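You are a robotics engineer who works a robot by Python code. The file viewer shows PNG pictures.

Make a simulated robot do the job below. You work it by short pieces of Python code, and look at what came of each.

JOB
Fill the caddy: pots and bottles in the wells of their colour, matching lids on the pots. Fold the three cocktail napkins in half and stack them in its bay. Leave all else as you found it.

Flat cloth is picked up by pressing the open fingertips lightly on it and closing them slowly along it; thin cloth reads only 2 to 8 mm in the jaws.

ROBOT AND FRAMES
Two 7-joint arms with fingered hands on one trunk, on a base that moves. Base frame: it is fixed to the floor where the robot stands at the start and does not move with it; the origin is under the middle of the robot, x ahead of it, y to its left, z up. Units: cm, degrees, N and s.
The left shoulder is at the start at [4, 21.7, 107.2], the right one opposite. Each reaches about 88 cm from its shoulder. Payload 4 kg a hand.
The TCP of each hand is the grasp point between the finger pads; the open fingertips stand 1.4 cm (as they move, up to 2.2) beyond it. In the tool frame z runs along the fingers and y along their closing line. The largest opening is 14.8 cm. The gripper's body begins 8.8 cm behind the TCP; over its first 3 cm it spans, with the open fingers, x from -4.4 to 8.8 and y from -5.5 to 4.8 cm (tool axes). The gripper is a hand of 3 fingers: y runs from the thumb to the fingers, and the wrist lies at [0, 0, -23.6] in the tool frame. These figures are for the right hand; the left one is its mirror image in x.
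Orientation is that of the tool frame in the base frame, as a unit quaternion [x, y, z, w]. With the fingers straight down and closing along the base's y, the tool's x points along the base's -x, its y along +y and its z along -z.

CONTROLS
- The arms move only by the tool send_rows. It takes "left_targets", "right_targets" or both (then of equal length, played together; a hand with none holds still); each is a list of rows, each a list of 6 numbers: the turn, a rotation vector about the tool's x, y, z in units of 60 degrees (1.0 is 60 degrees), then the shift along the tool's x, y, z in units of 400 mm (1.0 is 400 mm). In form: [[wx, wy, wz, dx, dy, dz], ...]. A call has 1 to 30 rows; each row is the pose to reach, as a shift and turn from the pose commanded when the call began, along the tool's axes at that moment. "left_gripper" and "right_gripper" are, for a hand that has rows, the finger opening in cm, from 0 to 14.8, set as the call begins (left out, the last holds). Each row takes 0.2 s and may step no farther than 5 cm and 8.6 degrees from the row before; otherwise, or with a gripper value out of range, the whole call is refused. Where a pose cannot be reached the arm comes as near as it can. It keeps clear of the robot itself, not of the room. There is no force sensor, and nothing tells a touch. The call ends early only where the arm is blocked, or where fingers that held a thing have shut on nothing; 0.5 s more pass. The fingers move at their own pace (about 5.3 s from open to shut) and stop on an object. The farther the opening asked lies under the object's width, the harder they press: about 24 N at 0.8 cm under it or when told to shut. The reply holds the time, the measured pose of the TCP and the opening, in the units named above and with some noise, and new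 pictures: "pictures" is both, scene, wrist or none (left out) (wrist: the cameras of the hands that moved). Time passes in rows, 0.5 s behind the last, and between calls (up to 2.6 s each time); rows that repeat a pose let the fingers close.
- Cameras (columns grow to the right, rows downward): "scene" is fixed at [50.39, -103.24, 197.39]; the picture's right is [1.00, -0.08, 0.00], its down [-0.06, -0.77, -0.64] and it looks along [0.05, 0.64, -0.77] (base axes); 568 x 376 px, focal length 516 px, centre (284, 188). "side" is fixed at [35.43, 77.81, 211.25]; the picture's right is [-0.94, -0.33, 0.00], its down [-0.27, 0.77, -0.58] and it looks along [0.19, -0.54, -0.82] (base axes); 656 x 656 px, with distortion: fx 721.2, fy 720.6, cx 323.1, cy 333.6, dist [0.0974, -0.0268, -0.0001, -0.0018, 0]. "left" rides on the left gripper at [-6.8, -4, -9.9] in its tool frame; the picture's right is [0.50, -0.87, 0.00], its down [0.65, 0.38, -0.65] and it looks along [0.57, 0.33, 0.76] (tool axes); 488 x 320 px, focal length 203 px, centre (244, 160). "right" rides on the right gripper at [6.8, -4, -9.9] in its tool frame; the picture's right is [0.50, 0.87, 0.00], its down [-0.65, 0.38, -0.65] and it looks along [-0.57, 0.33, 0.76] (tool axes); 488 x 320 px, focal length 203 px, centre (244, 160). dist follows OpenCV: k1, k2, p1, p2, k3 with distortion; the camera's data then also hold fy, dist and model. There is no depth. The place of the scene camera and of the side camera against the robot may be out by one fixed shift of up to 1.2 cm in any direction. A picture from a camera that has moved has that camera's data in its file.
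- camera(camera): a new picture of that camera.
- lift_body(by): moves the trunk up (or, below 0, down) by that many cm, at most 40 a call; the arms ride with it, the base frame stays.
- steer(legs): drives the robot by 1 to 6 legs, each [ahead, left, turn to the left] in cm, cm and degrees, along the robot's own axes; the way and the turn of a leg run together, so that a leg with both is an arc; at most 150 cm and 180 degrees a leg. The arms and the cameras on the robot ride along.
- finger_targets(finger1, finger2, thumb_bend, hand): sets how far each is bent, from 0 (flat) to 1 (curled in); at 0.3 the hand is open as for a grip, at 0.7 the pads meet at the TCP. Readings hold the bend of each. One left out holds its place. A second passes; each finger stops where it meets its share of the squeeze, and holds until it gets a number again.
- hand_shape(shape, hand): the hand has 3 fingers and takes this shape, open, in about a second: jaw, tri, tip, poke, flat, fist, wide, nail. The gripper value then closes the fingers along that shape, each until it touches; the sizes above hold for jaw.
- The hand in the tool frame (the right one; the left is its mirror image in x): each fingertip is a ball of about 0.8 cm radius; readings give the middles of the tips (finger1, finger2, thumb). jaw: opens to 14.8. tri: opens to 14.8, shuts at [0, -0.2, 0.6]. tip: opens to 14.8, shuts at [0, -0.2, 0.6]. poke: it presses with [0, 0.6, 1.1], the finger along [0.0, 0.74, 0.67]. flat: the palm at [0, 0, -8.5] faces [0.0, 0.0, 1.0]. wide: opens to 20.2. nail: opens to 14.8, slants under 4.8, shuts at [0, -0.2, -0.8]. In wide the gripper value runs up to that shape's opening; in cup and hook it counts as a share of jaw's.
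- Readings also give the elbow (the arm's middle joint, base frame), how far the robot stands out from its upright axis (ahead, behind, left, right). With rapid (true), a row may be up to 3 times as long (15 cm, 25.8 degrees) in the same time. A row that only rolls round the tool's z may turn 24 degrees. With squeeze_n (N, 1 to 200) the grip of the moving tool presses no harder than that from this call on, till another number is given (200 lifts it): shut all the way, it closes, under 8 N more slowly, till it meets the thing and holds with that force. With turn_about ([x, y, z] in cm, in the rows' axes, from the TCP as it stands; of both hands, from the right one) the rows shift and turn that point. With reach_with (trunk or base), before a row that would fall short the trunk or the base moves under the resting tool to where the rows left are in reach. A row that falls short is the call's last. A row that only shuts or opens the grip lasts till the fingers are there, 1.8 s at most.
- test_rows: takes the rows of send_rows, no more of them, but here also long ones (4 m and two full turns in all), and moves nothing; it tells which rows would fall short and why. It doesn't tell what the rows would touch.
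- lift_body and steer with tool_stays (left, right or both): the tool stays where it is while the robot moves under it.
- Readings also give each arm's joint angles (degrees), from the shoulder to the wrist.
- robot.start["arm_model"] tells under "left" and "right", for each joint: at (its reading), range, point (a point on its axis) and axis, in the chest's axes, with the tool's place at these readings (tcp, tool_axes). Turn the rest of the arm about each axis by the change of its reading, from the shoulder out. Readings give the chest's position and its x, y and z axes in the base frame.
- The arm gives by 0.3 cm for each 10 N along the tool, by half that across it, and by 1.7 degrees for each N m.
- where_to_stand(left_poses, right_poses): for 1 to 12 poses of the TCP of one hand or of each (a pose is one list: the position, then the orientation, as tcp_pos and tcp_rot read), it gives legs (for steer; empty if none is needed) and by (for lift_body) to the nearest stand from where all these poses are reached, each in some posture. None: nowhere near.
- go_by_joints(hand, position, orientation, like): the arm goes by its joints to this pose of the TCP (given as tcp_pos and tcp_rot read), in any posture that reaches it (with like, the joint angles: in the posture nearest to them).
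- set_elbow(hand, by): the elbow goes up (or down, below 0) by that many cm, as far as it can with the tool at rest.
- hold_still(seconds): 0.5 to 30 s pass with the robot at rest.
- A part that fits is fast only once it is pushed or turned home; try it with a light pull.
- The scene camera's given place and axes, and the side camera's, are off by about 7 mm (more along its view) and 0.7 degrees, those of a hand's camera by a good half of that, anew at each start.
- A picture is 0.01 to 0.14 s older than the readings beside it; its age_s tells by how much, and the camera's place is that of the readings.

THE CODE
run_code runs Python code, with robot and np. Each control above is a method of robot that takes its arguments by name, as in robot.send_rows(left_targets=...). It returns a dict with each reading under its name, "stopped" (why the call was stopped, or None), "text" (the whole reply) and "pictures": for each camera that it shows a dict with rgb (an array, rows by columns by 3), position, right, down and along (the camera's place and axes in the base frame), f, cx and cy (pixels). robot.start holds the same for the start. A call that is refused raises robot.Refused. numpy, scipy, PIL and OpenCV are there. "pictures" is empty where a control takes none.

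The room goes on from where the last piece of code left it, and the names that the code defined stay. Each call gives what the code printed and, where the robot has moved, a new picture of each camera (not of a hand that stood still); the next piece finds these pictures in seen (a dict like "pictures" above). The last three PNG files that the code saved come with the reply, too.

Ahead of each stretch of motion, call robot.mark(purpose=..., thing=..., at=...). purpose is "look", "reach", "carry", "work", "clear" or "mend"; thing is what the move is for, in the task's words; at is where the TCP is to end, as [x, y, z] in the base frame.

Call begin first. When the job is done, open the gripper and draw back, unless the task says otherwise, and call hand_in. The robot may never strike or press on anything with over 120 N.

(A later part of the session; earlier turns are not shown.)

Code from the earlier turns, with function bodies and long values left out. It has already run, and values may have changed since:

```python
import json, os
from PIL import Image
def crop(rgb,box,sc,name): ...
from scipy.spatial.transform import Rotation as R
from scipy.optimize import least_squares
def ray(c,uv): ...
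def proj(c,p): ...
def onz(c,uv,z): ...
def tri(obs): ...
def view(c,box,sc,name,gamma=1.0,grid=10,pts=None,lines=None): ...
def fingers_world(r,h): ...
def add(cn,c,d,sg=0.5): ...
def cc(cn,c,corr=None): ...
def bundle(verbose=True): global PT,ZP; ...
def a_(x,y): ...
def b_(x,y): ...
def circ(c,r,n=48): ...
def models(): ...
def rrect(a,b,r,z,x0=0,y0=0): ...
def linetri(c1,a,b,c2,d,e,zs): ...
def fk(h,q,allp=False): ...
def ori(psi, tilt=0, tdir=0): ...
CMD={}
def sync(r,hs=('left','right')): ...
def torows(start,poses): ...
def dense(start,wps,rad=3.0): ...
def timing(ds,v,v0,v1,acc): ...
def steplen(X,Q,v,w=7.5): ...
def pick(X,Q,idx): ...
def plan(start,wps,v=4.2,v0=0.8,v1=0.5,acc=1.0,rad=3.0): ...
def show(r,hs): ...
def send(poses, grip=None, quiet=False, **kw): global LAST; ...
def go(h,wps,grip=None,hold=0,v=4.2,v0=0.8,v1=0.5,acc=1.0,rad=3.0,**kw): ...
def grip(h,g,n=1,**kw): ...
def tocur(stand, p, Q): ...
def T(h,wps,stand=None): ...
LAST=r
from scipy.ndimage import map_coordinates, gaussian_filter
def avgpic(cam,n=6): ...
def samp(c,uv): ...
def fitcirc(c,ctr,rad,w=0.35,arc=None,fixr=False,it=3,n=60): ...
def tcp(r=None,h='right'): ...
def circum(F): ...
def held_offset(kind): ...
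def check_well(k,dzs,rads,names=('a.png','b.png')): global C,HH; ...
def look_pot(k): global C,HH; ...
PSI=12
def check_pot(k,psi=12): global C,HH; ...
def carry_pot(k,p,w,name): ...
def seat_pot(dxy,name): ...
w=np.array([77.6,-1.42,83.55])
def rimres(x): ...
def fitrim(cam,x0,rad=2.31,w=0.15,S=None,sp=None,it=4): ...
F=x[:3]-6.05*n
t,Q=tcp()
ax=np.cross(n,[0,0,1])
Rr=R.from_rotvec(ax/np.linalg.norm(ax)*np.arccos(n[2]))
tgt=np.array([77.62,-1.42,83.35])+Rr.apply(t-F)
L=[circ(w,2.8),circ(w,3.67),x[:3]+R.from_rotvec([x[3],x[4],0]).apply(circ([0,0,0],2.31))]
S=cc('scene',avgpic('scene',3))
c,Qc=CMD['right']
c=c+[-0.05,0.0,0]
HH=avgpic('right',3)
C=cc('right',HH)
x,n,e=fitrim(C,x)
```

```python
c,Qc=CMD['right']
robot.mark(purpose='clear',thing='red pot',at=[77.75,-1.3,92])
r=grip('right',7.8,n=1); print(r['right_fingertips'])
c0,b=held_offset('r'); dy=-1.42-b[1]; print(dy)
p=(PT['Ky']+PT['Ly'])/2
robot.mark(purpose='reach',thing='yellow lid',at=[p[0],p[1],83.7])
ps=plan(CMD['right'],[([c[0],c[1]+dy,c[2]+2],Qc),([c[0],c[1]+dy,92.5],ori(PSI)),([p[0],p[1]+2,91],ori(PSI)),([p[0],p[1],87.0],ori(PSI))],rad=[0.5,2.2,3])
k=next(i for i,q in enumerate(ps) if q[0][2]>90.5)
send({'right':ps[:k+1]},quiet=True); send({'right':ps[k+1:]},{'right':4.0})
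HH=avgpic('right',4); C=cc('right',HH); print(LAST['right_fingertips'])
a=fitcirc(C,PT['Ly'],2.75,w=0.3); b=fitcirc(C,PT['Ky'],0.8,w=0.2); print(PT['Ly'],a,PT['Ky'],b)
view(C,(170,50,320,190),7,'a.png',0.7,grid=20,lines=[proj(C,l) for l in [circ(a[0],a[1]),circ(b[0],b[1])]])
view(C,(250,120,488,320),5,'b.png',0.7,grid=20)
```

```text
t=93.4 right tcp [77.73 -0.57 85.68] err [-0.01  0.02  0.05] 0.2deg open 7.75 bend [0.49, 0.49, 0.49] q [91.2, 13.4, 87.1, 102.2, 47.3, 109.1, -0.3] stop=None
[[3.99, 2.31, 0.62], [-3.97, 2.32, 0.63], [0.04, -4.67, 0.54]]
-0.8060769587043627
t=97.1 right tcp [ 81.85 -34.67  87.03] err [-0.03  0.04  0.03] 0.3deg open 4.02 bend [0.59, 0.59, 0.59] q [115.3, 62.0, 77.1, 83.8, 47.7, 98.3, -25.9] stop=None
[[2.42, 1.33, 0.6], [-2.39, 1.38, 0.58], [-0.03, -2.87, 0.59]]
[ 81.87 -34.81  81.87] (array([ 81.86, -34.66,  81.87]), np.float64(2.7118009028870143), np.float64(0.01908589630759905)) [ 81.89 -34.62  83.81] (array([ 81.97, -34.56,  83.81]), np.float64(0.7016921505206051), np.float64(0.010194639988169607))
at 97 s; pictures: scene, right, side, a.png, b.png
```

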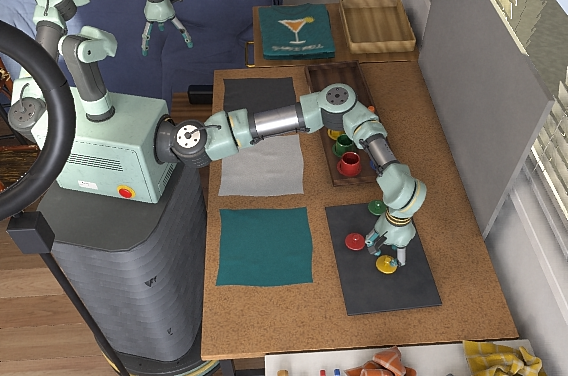

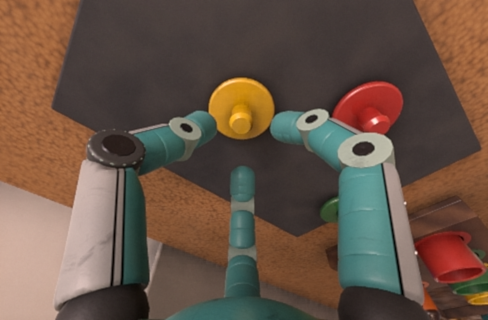

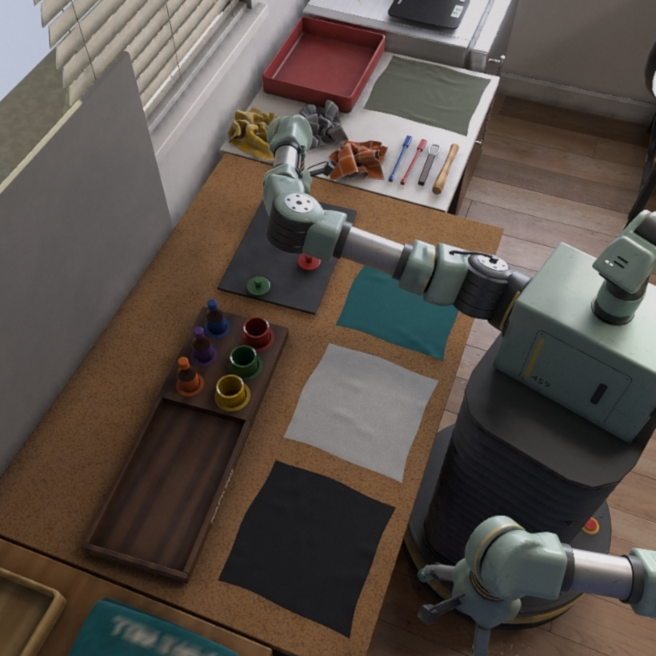

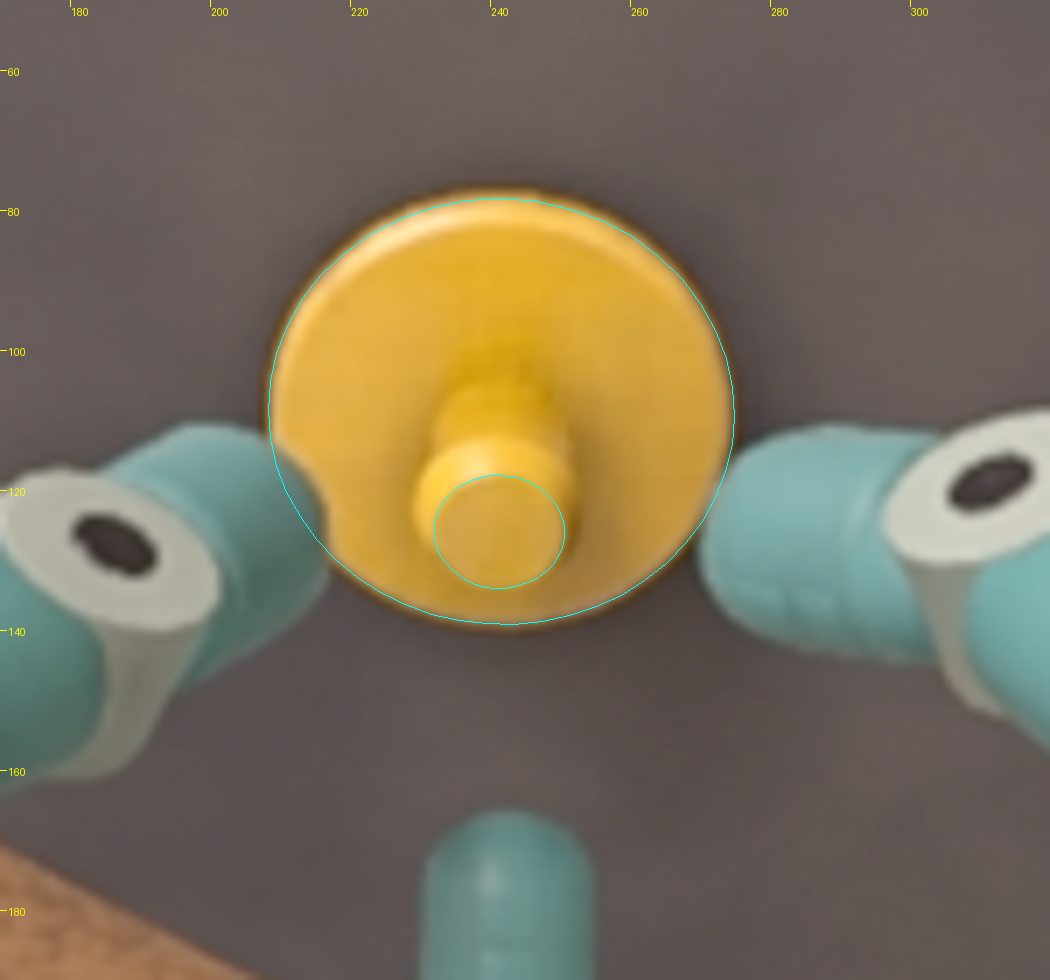

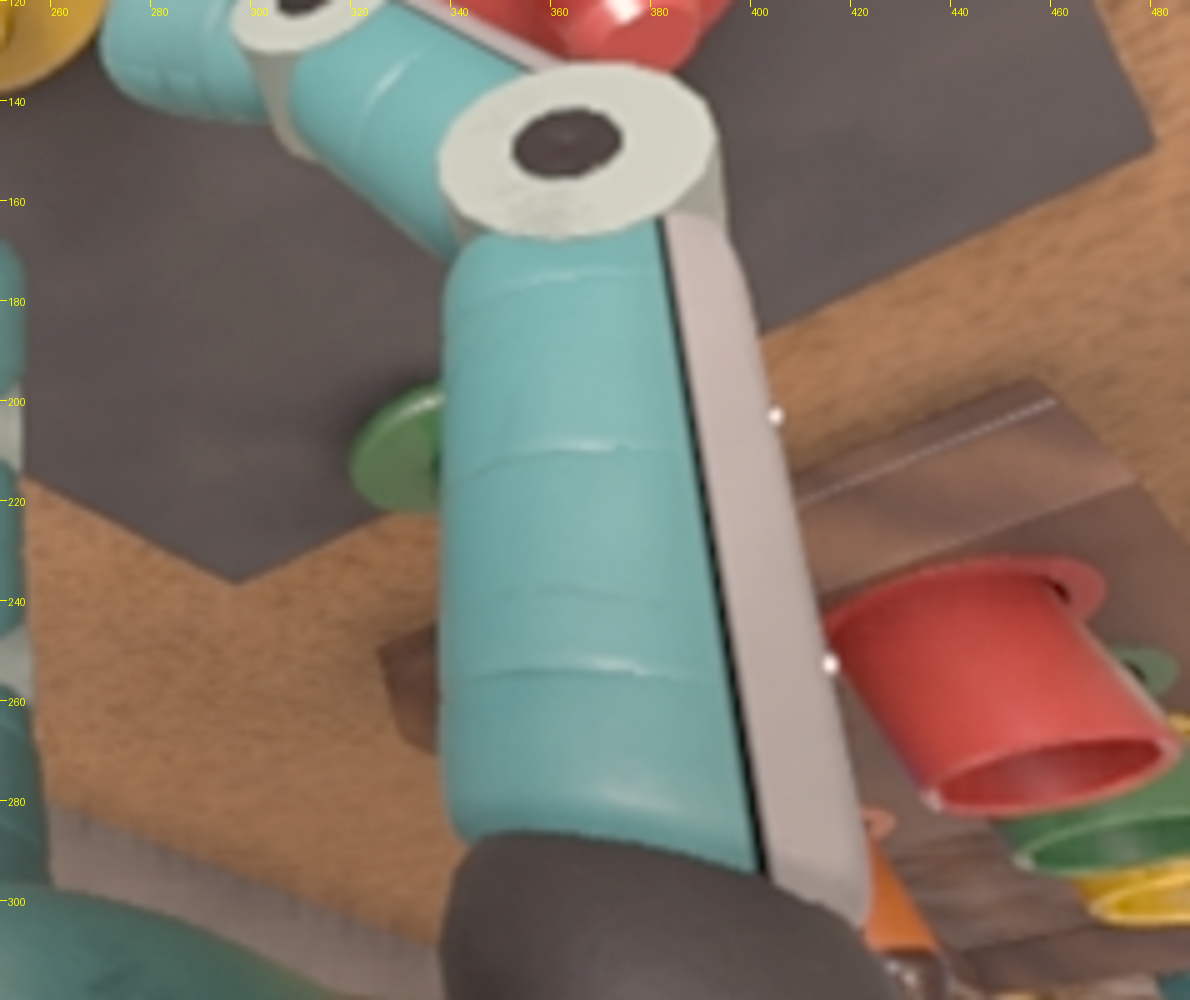

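```python
def take_lid(p,w,name):
    global C,HH
    r=go('right',[([p[0],p[1],83.72],ori(PSI))],v=1.5)
    r=grip('right',0,n=1,squeeze_n=15); print(r['right_fingertips'])
    assert 0.9<r['right_opening']<2.4
    c0,b=held_offset('y'); o=ori(PSI).apply([*c0,0]); e=np.array(w[:2])-o[:2]
    robot.mark(purpose='carry',thing=name,at=[e[0],e[1],89.5])
    wps=[([p[0],p[1],92.5],ori(PSI)),([77.5,-10,93],ori(PSI)),([e[0],e[1],93],ori(PSI)),([e[0],e[1],91.4],ori(PSI))]
    r=go('right',wps,rad=[5,8,1.2])
def check_lid(k,w):
    global C,HH
    HH=avgpic('right',3); C=cc('right',HH); t,Q=tcp(); c0,b=held_offset(k); m=210+PSI
    print('tcp',t,'fingers centre',c0,b)
    a=fitcirc(C,b+[0,0,-1.9],2.72,w=0.25,arc=(m-45,m+45),fixr=True); print('disc',a)
    kn=fitcirc(C,b+[0,0,0.33],0.72,w=0.15); print('knob',kn)
    rm=fitcirc(C,[w[0],w[1],87.25],2.63,w=0.15,arc=(m-50,m+50),fixr=True); print('rim',rm)
    L=[circ(a[0],2.72),circ(kn[0],kn[1]),circ(rm[0],2.63)]
    view(C,(160,50,330,210),6,'a.png',0.7,grid=20,lines=[proj(C,l) for l in L])
    S=cc('scene',avgpic('scene',3)); D=cc('side',avgpic('side',3)); im=Image.new('RGB',(1300,650))
    for i,cam in enumerate((S,D)):
        u,v=proj(cam,np.r_[w[:2],89]).astype(int); hw,sc=((20,16) if i==0 else (27,12))
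        view(cam,(u-hw,v-hw,u+hw,v+hw),sc,'/tmp/t.png',0.7,lines=[proj(cam,l) for l in L]); im.paste(Image.open('/tmp/t.png'),(650*i,0))
    os.remove('/tmp/t.png'); im.save('b.png')
take_lid([81.98,-34.65],[77.0+0.17,13.55],'yellow lid')
check_lid('y',[77.0,13.55])
```

```text
t=98.3 right tcp [ 81.89 -34.62  83.75] err [-0.09  0.03  0.03] 0.3deg open 4.05 bend [0.59, 0.59, 0.59] q [112.2, 63.1, 83.6, 84.1, 51.2, 92.8, -23.7] stop=None
t=100.1 right tcp [ 81.92 -34.67  83.74] err [-0.06 -0.02  0.02] 0.3deg open 1.32 bend [0.68, 0.67, 0.67] q [112.2, 63.1, 83.6, 84.0, 51.2, 92.8, -23.7] stop=None
[[1.11, 0.6, 0.41], [-1.36, 0.72, 0.56], [0.04, -1.07, 0.5]]
t=104.1 right tcp [77.09 13.35 91.41] err [0.02 0.05 0.01] 0.2deg open 1.35 bend [0.68, 0.67, 0.67] q [95.3, 3.5, 81.1, 92.6, 42.8, 121.7, 11.9] stop=None
tcp [77.09 13.35 91.41] fingers centre [-0.11  0.26] [77.14 13.62 91.41]
disc (array([77.05, 13.69, 89.51]), 2.72, np.float64(0.012931356912792236))
knob (array([77.1 , 13.76, 91.74]), np.float64(0.7118294235905291), np.float64(0.007330753592087902))
rim (array([77.08, 13.62, 87.25]), 2.63, np.float64(0.007164057107556854))
at 104 s; pictures: scene, right, side, a.png, b.png
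```

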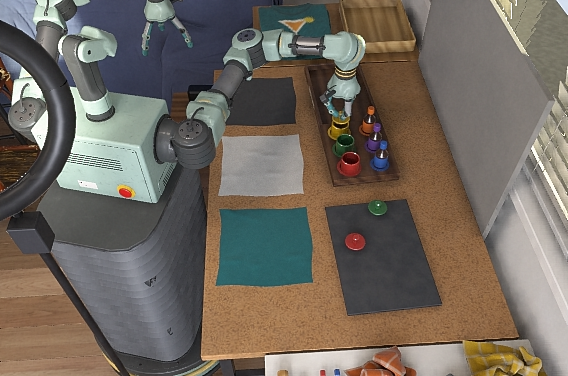

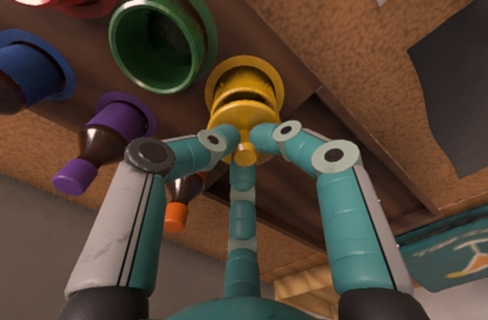

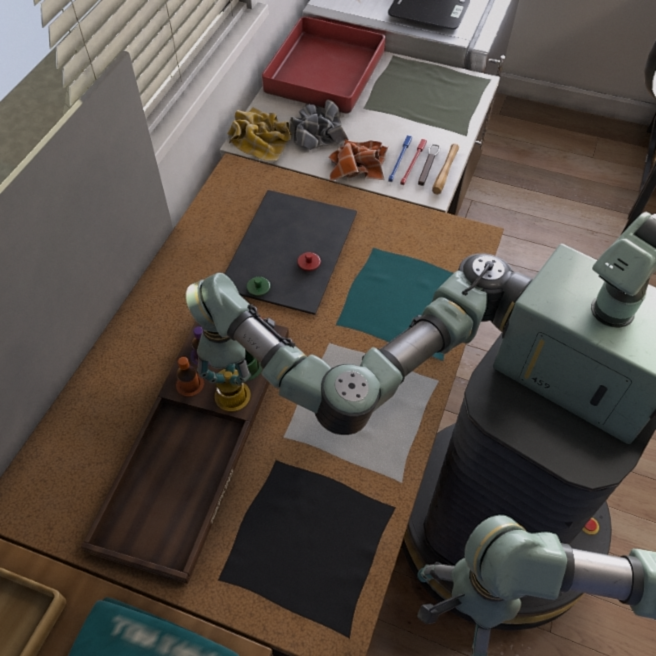

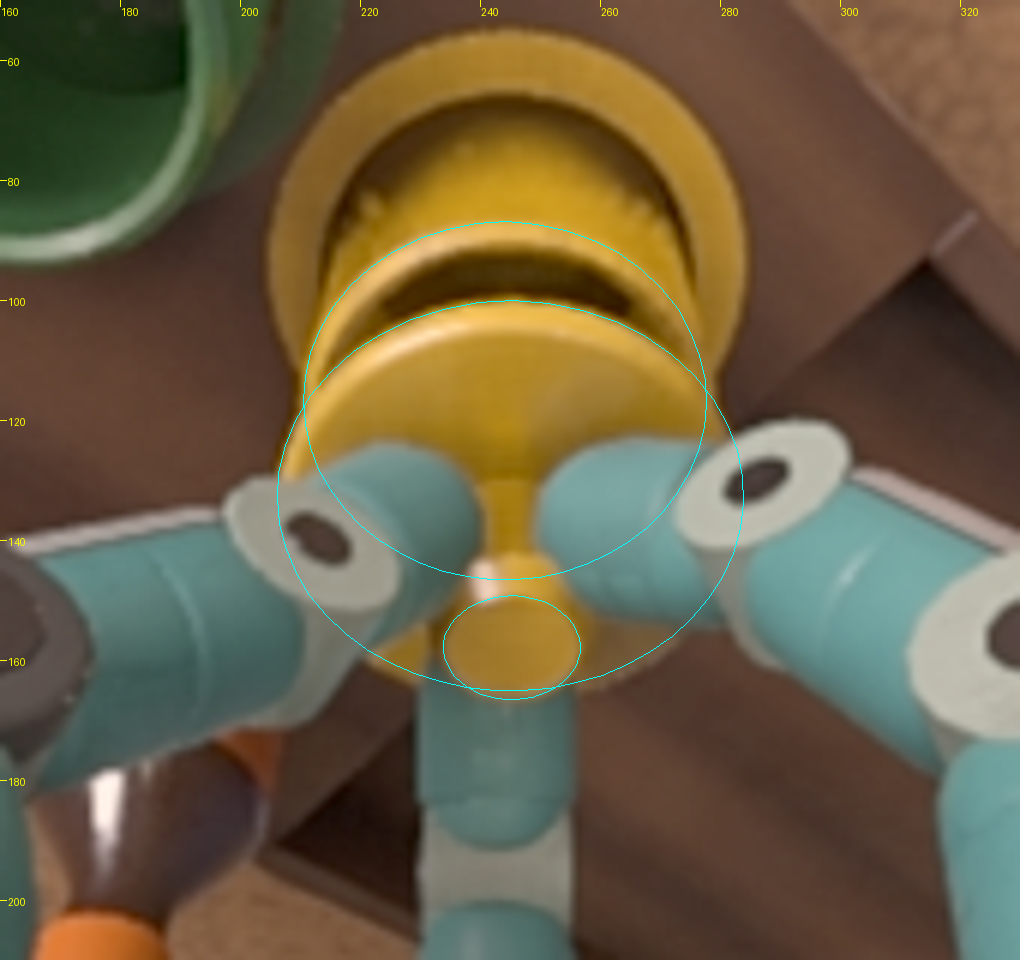

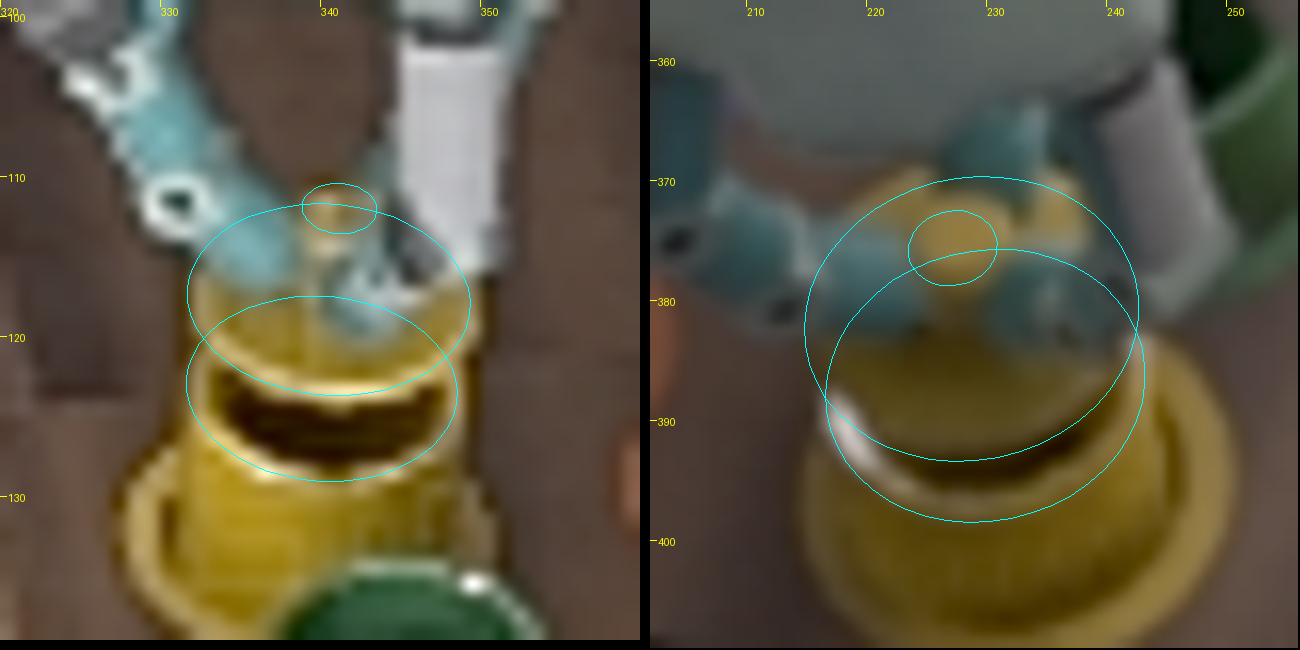

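```python
c=CMD['right'][0]+[0.02,-0.08,0]
r=go('right',[([c[0],c[1],90.9],ori(PSI)),([c[0],c[1],89.15],ori(PSI))],v=0.6,v0=0.4,v1=0.25,acc=0.2,rad=0.2)
print(r['right_fingertips'])
check_lid('y',[77.0,13.55])
```

```text
t=105.4 right tcp [77.05 13.21 89.22] err [-0.04 -0.01  0.07] 0.2deg open 1.35 bend [0.68, 0.67, 0.67] q [92.5, 3.4, 81.8, 93.8, 46.0, 121.0, 11.6] stop=None
[[1.14, 0.73, 0.52], [-1.28, 0.81, 0.48], [0.04, -1.07, 0.5]]
tcp [77.05 13.21 89.22] fingers centre [-0.09  0.24] [77.08 13.47 89.22]
disc (array([77.3 , 13.7 , 87.32]), 2.72, np.float64(0.020470234668896525))
knob (array([77.06, 13.65, 89.55]), np.float64(0.7197275323524004), np.float64(0.012016430401416367))
rim (array([77.03, 13.67, 87.25]), 2.63, np.float64(0.007740242198566172))
at 105 s; pictures: scene, right, side, a.png, b.png
```

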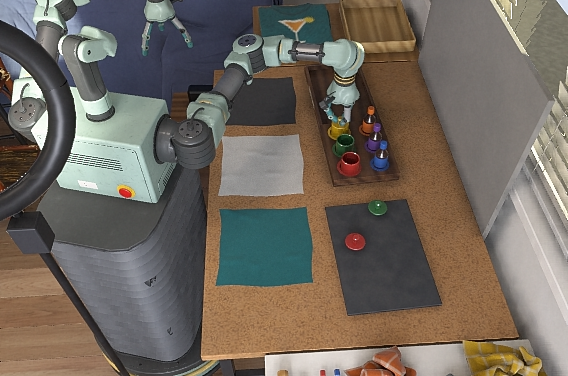

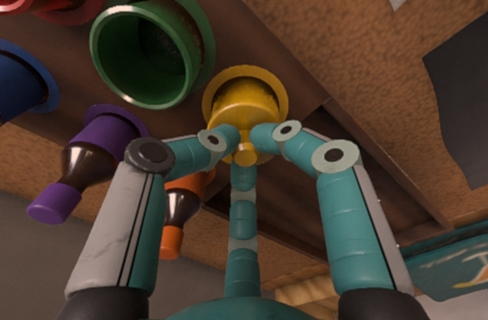

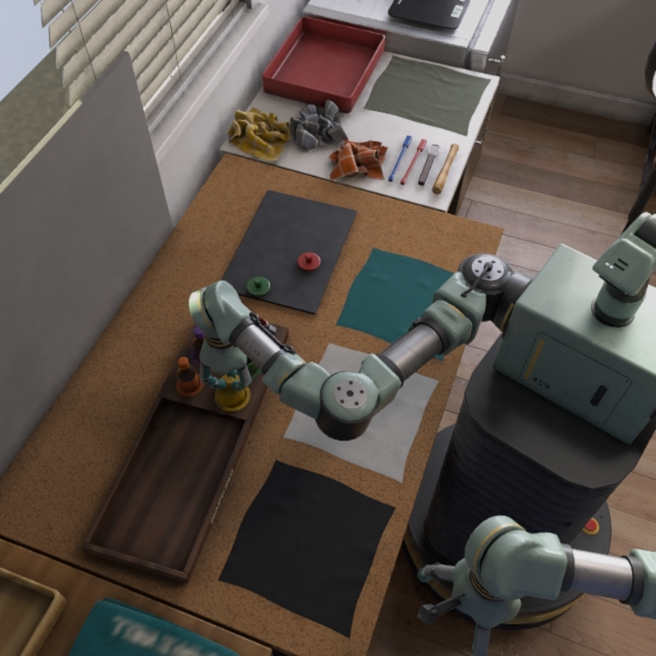

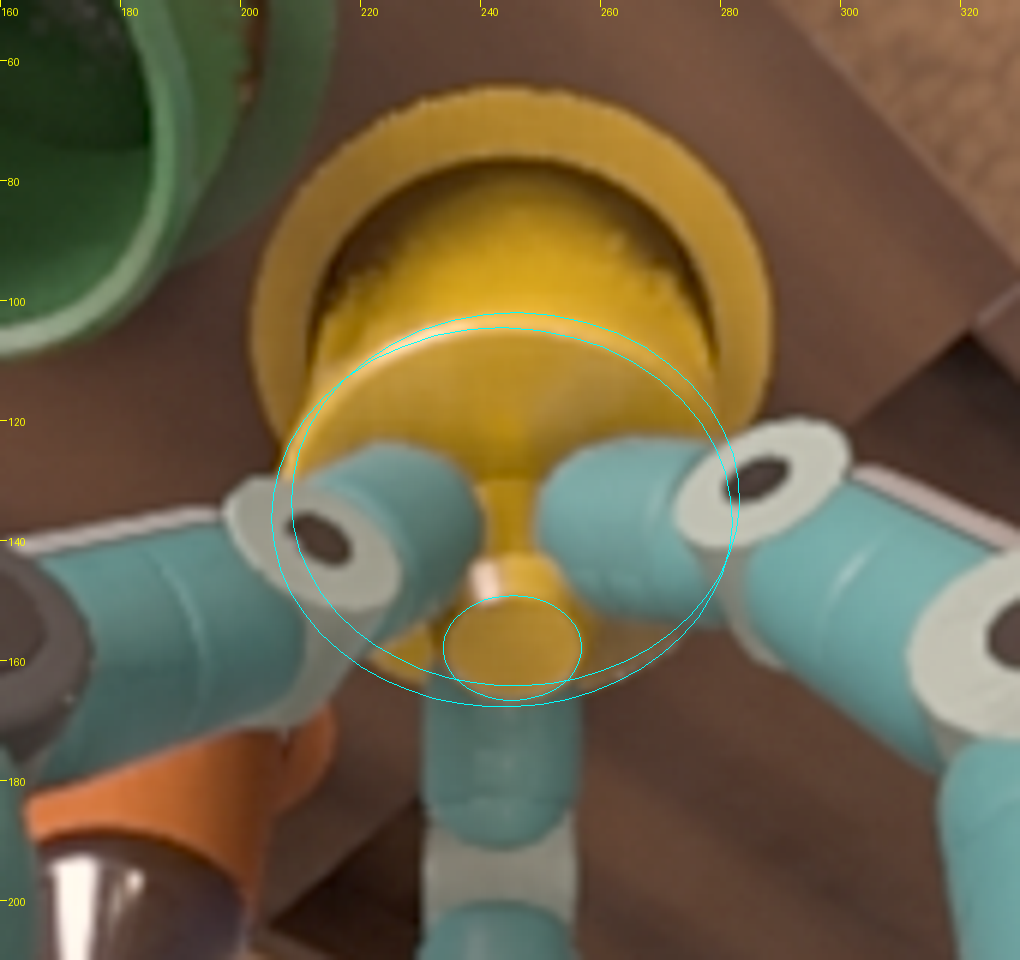

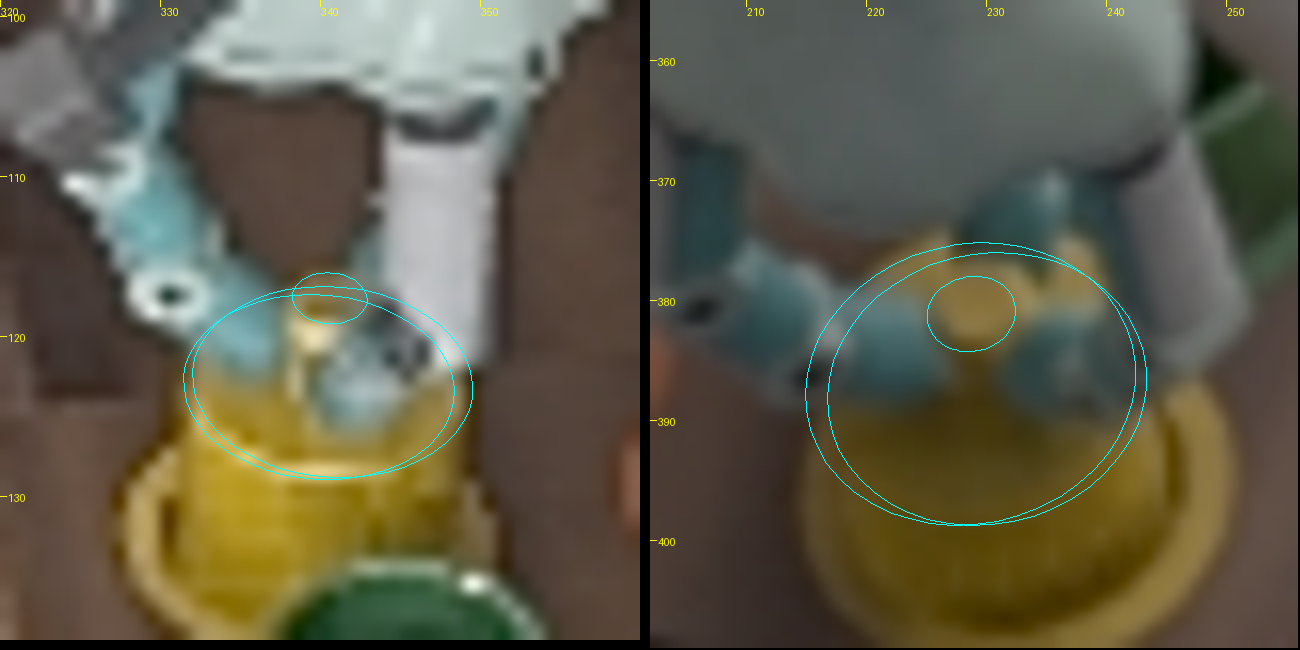

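```python
c=CMD['right'][0]
robot.mark(purpose='work',thing='yellow lid',at=[c[0],c[1],88.8])
r=send({'right':[(np.array([c[0],c[1],z]),ori(PSI)) for z in (88.95,88.8)]})
HH=avgpic('right',2); C=cc('right',HH); t,Q=tcp(); print('knob',fitcirc(C,[77.06,13.65,89.5],0.72,w=0.2))
if r['right_tcp_pos'][2]>88.92:
    robot.mark(purpose='clear',thing='yellow lid',at=[c[0],c[1],93.5])
    r=send({'right':[(np.array([c[0],c[1],89.2]),ori(PSI))]},{'right':4.0})
    HH=avgpic('right',2); C=cc('right',HH); print('knob',fitcirc(C,[77.06,13.65,89.5],0.72,w=0.2)); view(C,(160,50,330,210),6,'b.png',0.7,grid=20)
    p=(PT['Kg']+PT['Lg'])/2
    robot.mark(purpose='reach',thing='green lid',at=[p[0],p[1],83.7])
    r=go('right',[([c[0],c[1],93.5],ori(PSI)),([77.5,-8,92.5],ori(PSI)),([p[0],p[1],90],ori(PSI)),([p[0],p[1],87.0],ori(PSI))],rad=[2,5,2])
    HH=avgpic('right',3); C=cc('right',HH)
    a=fitcirc(C,PT['Lg'],2.72,w=0.3); b=fitcirc(C,[a[0][0],a[0][1],84.05],0.72,w=0.2); print(PT['Lg'],a,b)
    view(C,(170,50,320,190),6,'a.png',0.7,grid=20,lines=[proj(C,l) for l in [circ(a[0],a[1]),circ(b[0],b[1])]])
```

```text
t=106.1 right tcp [77.05 13.2  89.18] err [-0.04 -0.02  0.38] 0.3deg open 1.35 bend [0.68, 0.67, 0.67] q [92.3, 3.5, 81.8, 93.7, 46.2, 121.0, 11.7] stop=None
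knob (array([77.09, 13.66, 89.5 ]), np.float64(0.7221559935186562), np.float64(0.010697261980636308))
t=106.9 right tcp [77.07 13.18 89.18] err [-0.02 -0.04 -0.02] 0.2deg open 2.13 bend [0.65, 0.64, 0.65] q [92.4, 3.5, 81.8, 93.7, 46.0, 121.0, 11.6] stop=None
knob (array([77.1 , 13.69, 89.5 ]), np.float64(0.7163410686634027), np.float64(0.009458235312811203))
t=110.0 right tcp [ 83.39 -16.06  87.05] err [-0.04 -0.    0.05] 0.3deg open 3.94 bend [0.59, 0.59, 0.6] q [100.0, 38.5, 86.3, 94.3, 49.5, 105.5, -15.6] stop=None
[ 83.45 -16.16  81.91] (array([ 83.4 , -15.92,  81.91]), np.float64(2.656854364947585), np.float64(0.034669279506223116)) (array([ 83.36, -15.91,  84.05]), np.float64(0.6885578585301736), np.float64(0.013194502486163773))
at 110 s; pictures: scene, right, side, b.png, a.png
```

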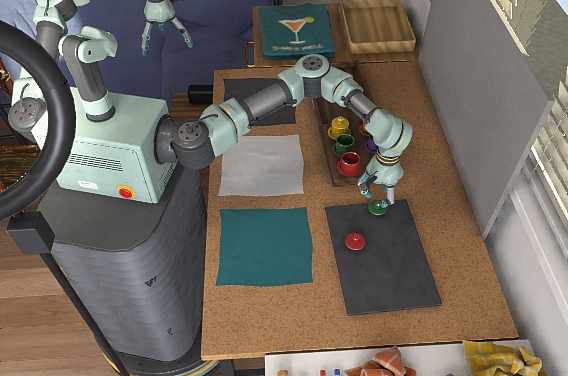

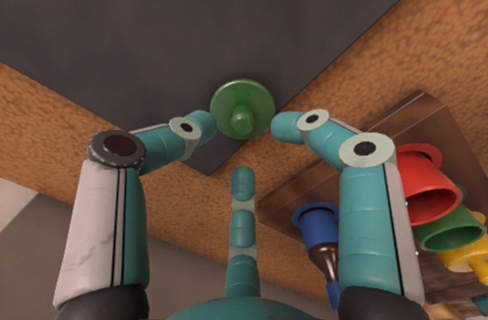

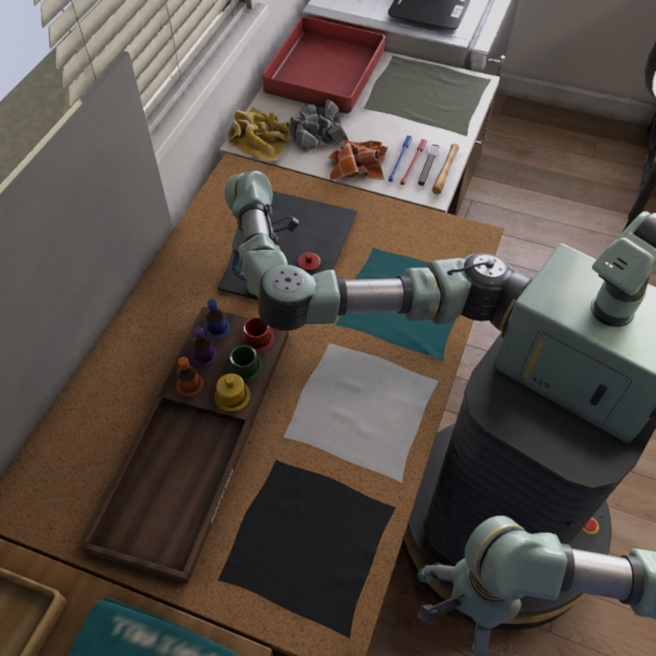

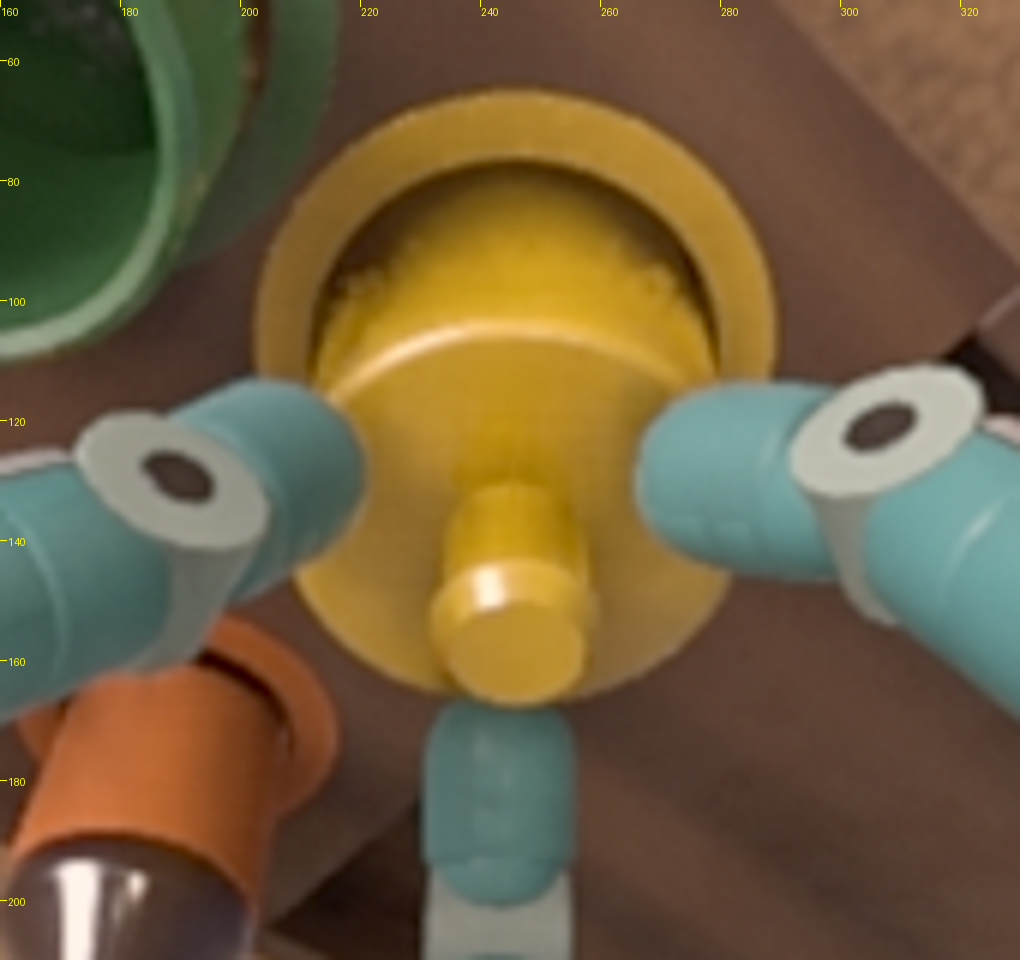

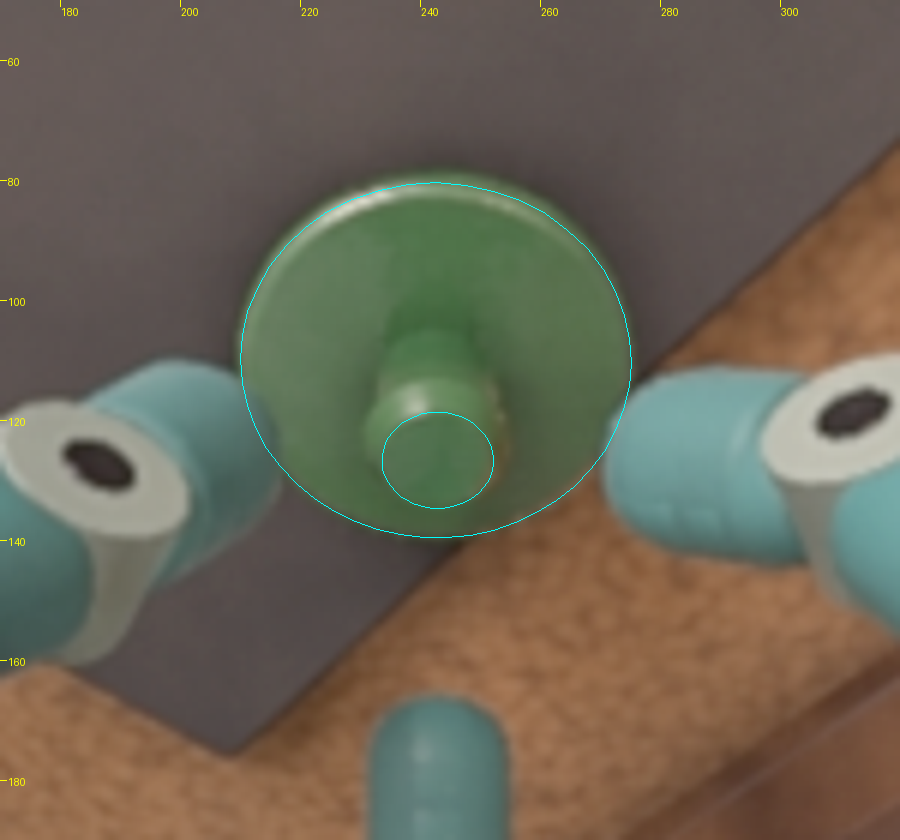

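```python
take_lid([83.48,-15.94],[77.38+0.1,6.12-0.12],'green lid')
check_lid('g',[77.35,6.12])
```

```text
t=111.1 right tcp [ 83.42 -15.93  83.78] err [-0.06  0.01  0.06] 0.3deg open 3.94 bend [0.59, 0.59, 0.6] q [95.4, 38.7, 90.9, 94.6, 54.2, 103.4, -14.9] stop=None
t=112.5 right tcp [ 83.44 -15.92  83.75] err [-0.04  0.02  0.03] 0.3deg open 1.05 bend [0.67, 0.67, 0.67] q [95.4, 38.7, 90.9, 94.6, 54.2, 103.4, -14.9] stop=None
[[1.1, 0.66, 0.59], [-1.31, 0.69, 0.6], [-0.03, -1.26, 0.53]]
t=115.2 right tcp [77.34  5.92 91.46] err [-0.05  0.02  0.06] 0.2deg open 1.0 bend [0.67, 0.67, 0.67] q [97.6, 8.3, 82.1, 100.7, 42.5, 117.2, 1.4] stop=None
tcp [77.34  5.92 91.46] fingers centre [0.03 0.1 ] [77.29  6.01 91.46]
disc (array([77.18,  6.2 , 89.56]), 2.72, np.float64(0.023959969539322667))
knob (array([77.22,  6.21, 91.79]), np.float64(0.6979309934455276), np.float64(0.01674943784113425))
rim (array([77.41,  6.16, 87.25]), 2.63, np.float64(0.005069649371403306))
at 115 s; pictures: scene, right, side, a.png, b.png
```

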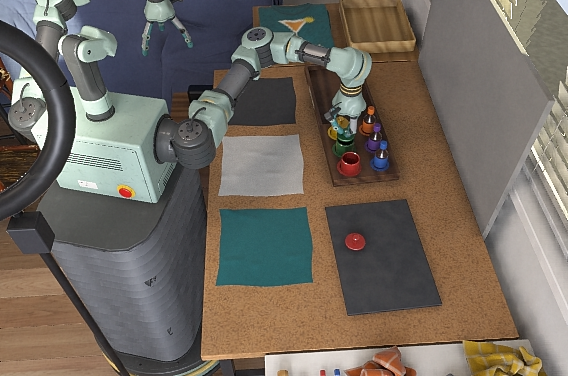

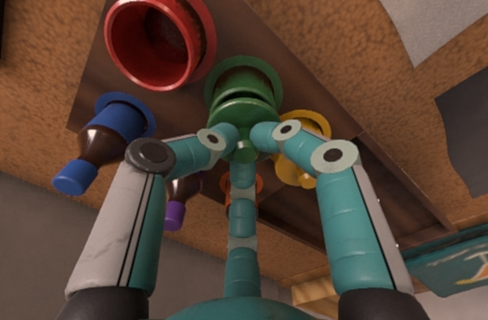

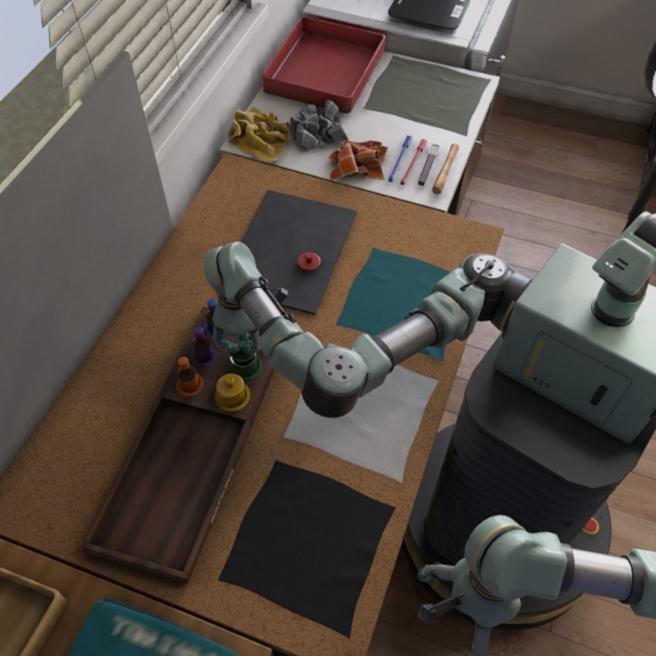

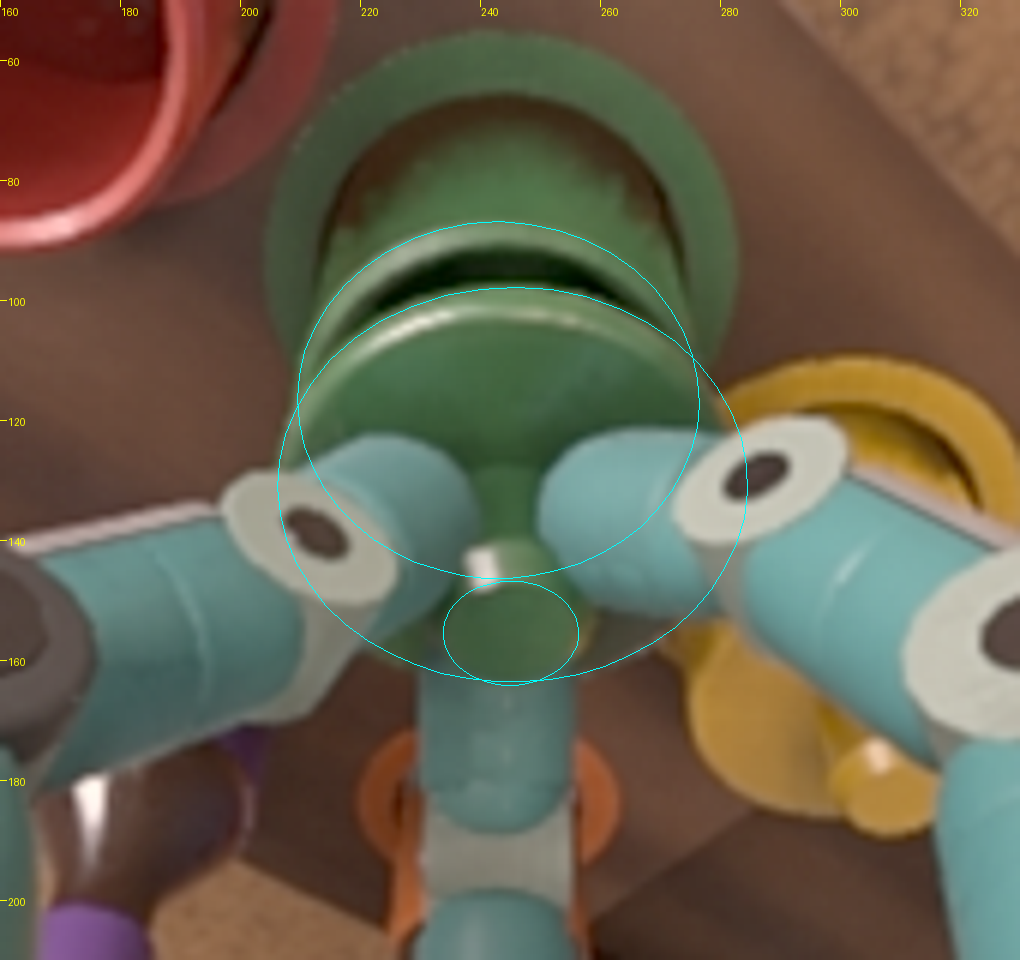

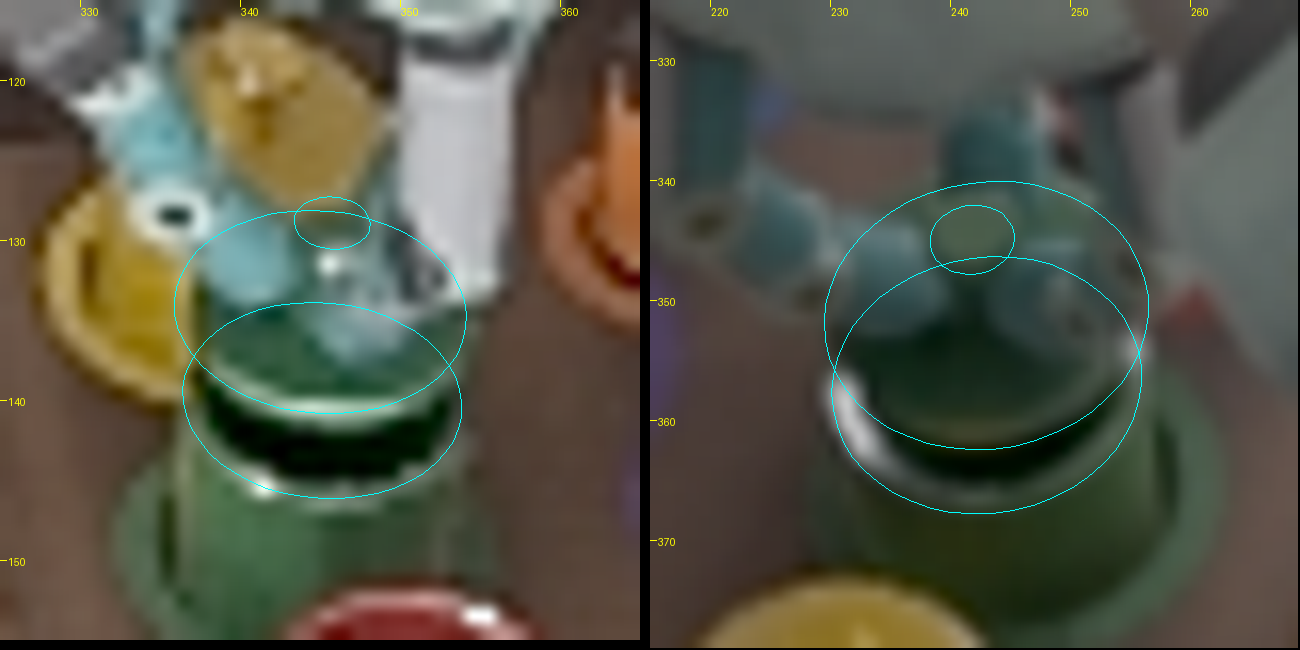

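```python
def seat_lid(dxy,name):
    global C,HH
    c=CMD['right'][0]+[dxy[0],dxy[1],0]
    r=go('right',[([c[0],c[1],90.9],ori(PSI)),([c[0],c[1],88.85],ori(PSI))],v=0.6,v0=0.4,v1=0.2,acc=0.2,rad=0.2)
    assert 88.95<r['right_tcp_pos'][2]<89.36
    robot.mark(purpose='clear',thing=name,at=[c[0],c[1],93.5])
    r=send({'right':[(np.array([c[0],c[1],89.2]),ori(PSI))]*2},{'right':4.0})
    HH=avgpic('right',2); C=cc('right',HH); print('knob',fitcirc(C,[c[0],c[1]+0.25,89.5],0.72,w=0.25)); view(C,(160,50,330,210),5,'b.png',0.7,grid=20)
    return c
c=seat_lid([0.19,-0.04],'green lid')
p=(PT['Kr']+PT['Lr'])/2
robot.mark(purpose='reach',thing='red lid',at=[p[0],p[1],83.7])
r=go('right',[([c[0],c[1],93.5],ori(PSI)),([p[0],p[1]+2,91.5],ori(PSI)),([p[0],p[1],87.0],ori(PSI))],rad=[2,3])
HH=avgpic('right',3); C=cc('right',HH)
a=fitcirc(C,PT['Lr'],2.72,w=0.3); b=fitcirc(C,[a[0][0],a[0][1],84.05],0.72,w=0.2); print(PT['Lr'],a,b)
view(C,(170,50,320,190),6,'a.png',0.7,grid=20,lines=[proj(C,l) for l in [circ(a[0],a[1]),circ(b[0],b[1])]])
```

```text
t=117.1 right tcp [77.57  5.85 89.22] err [-0.01 -0.01  0.37] 0.4deg open 1.05 bend [0.68, 0.67, 0.67] q [94.3, 8.7, 83.3, 101.0, 46.1, 116.8, 1.3] stop=None
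t=118.2 right tcp [77.57  5.83 89.26] err [-0.01 -0.03  0.06] 0.2deg open 3.89 bend [0.6, 0.6, 0.6] q [94.5, 8.8, 83.3, 101.0, 45.7, 116.8, 1.2] stop=None
knob (array([77.57,  6.24, 89.5 ]), np.float64(0.7199229912645121), np.float64(0.02706974787652211))
t=121.4 right tcp [ 75.02 -26.89  87.04] err [-0.04  0.02  0.04] 0.1deg open 4.0 bend [0.59, 0.59, 0.59] q [109.5, 47.7, 81.6, 108.7, 50.7, 95.9, -35.0] stop=None
[ 75.04 -26.97  81.95] (array([ 74.96, -26.84,  81.95]), np.float64(2.67522527140537), np.float64(0.01806788288607275)) (array([ 74.95, -26.83,  84.05]), np.float64(0.6857567792430773), np.float64(0.015168468279053993))
at 121 s; pictures: scene, right, side, b.png, a.png
```

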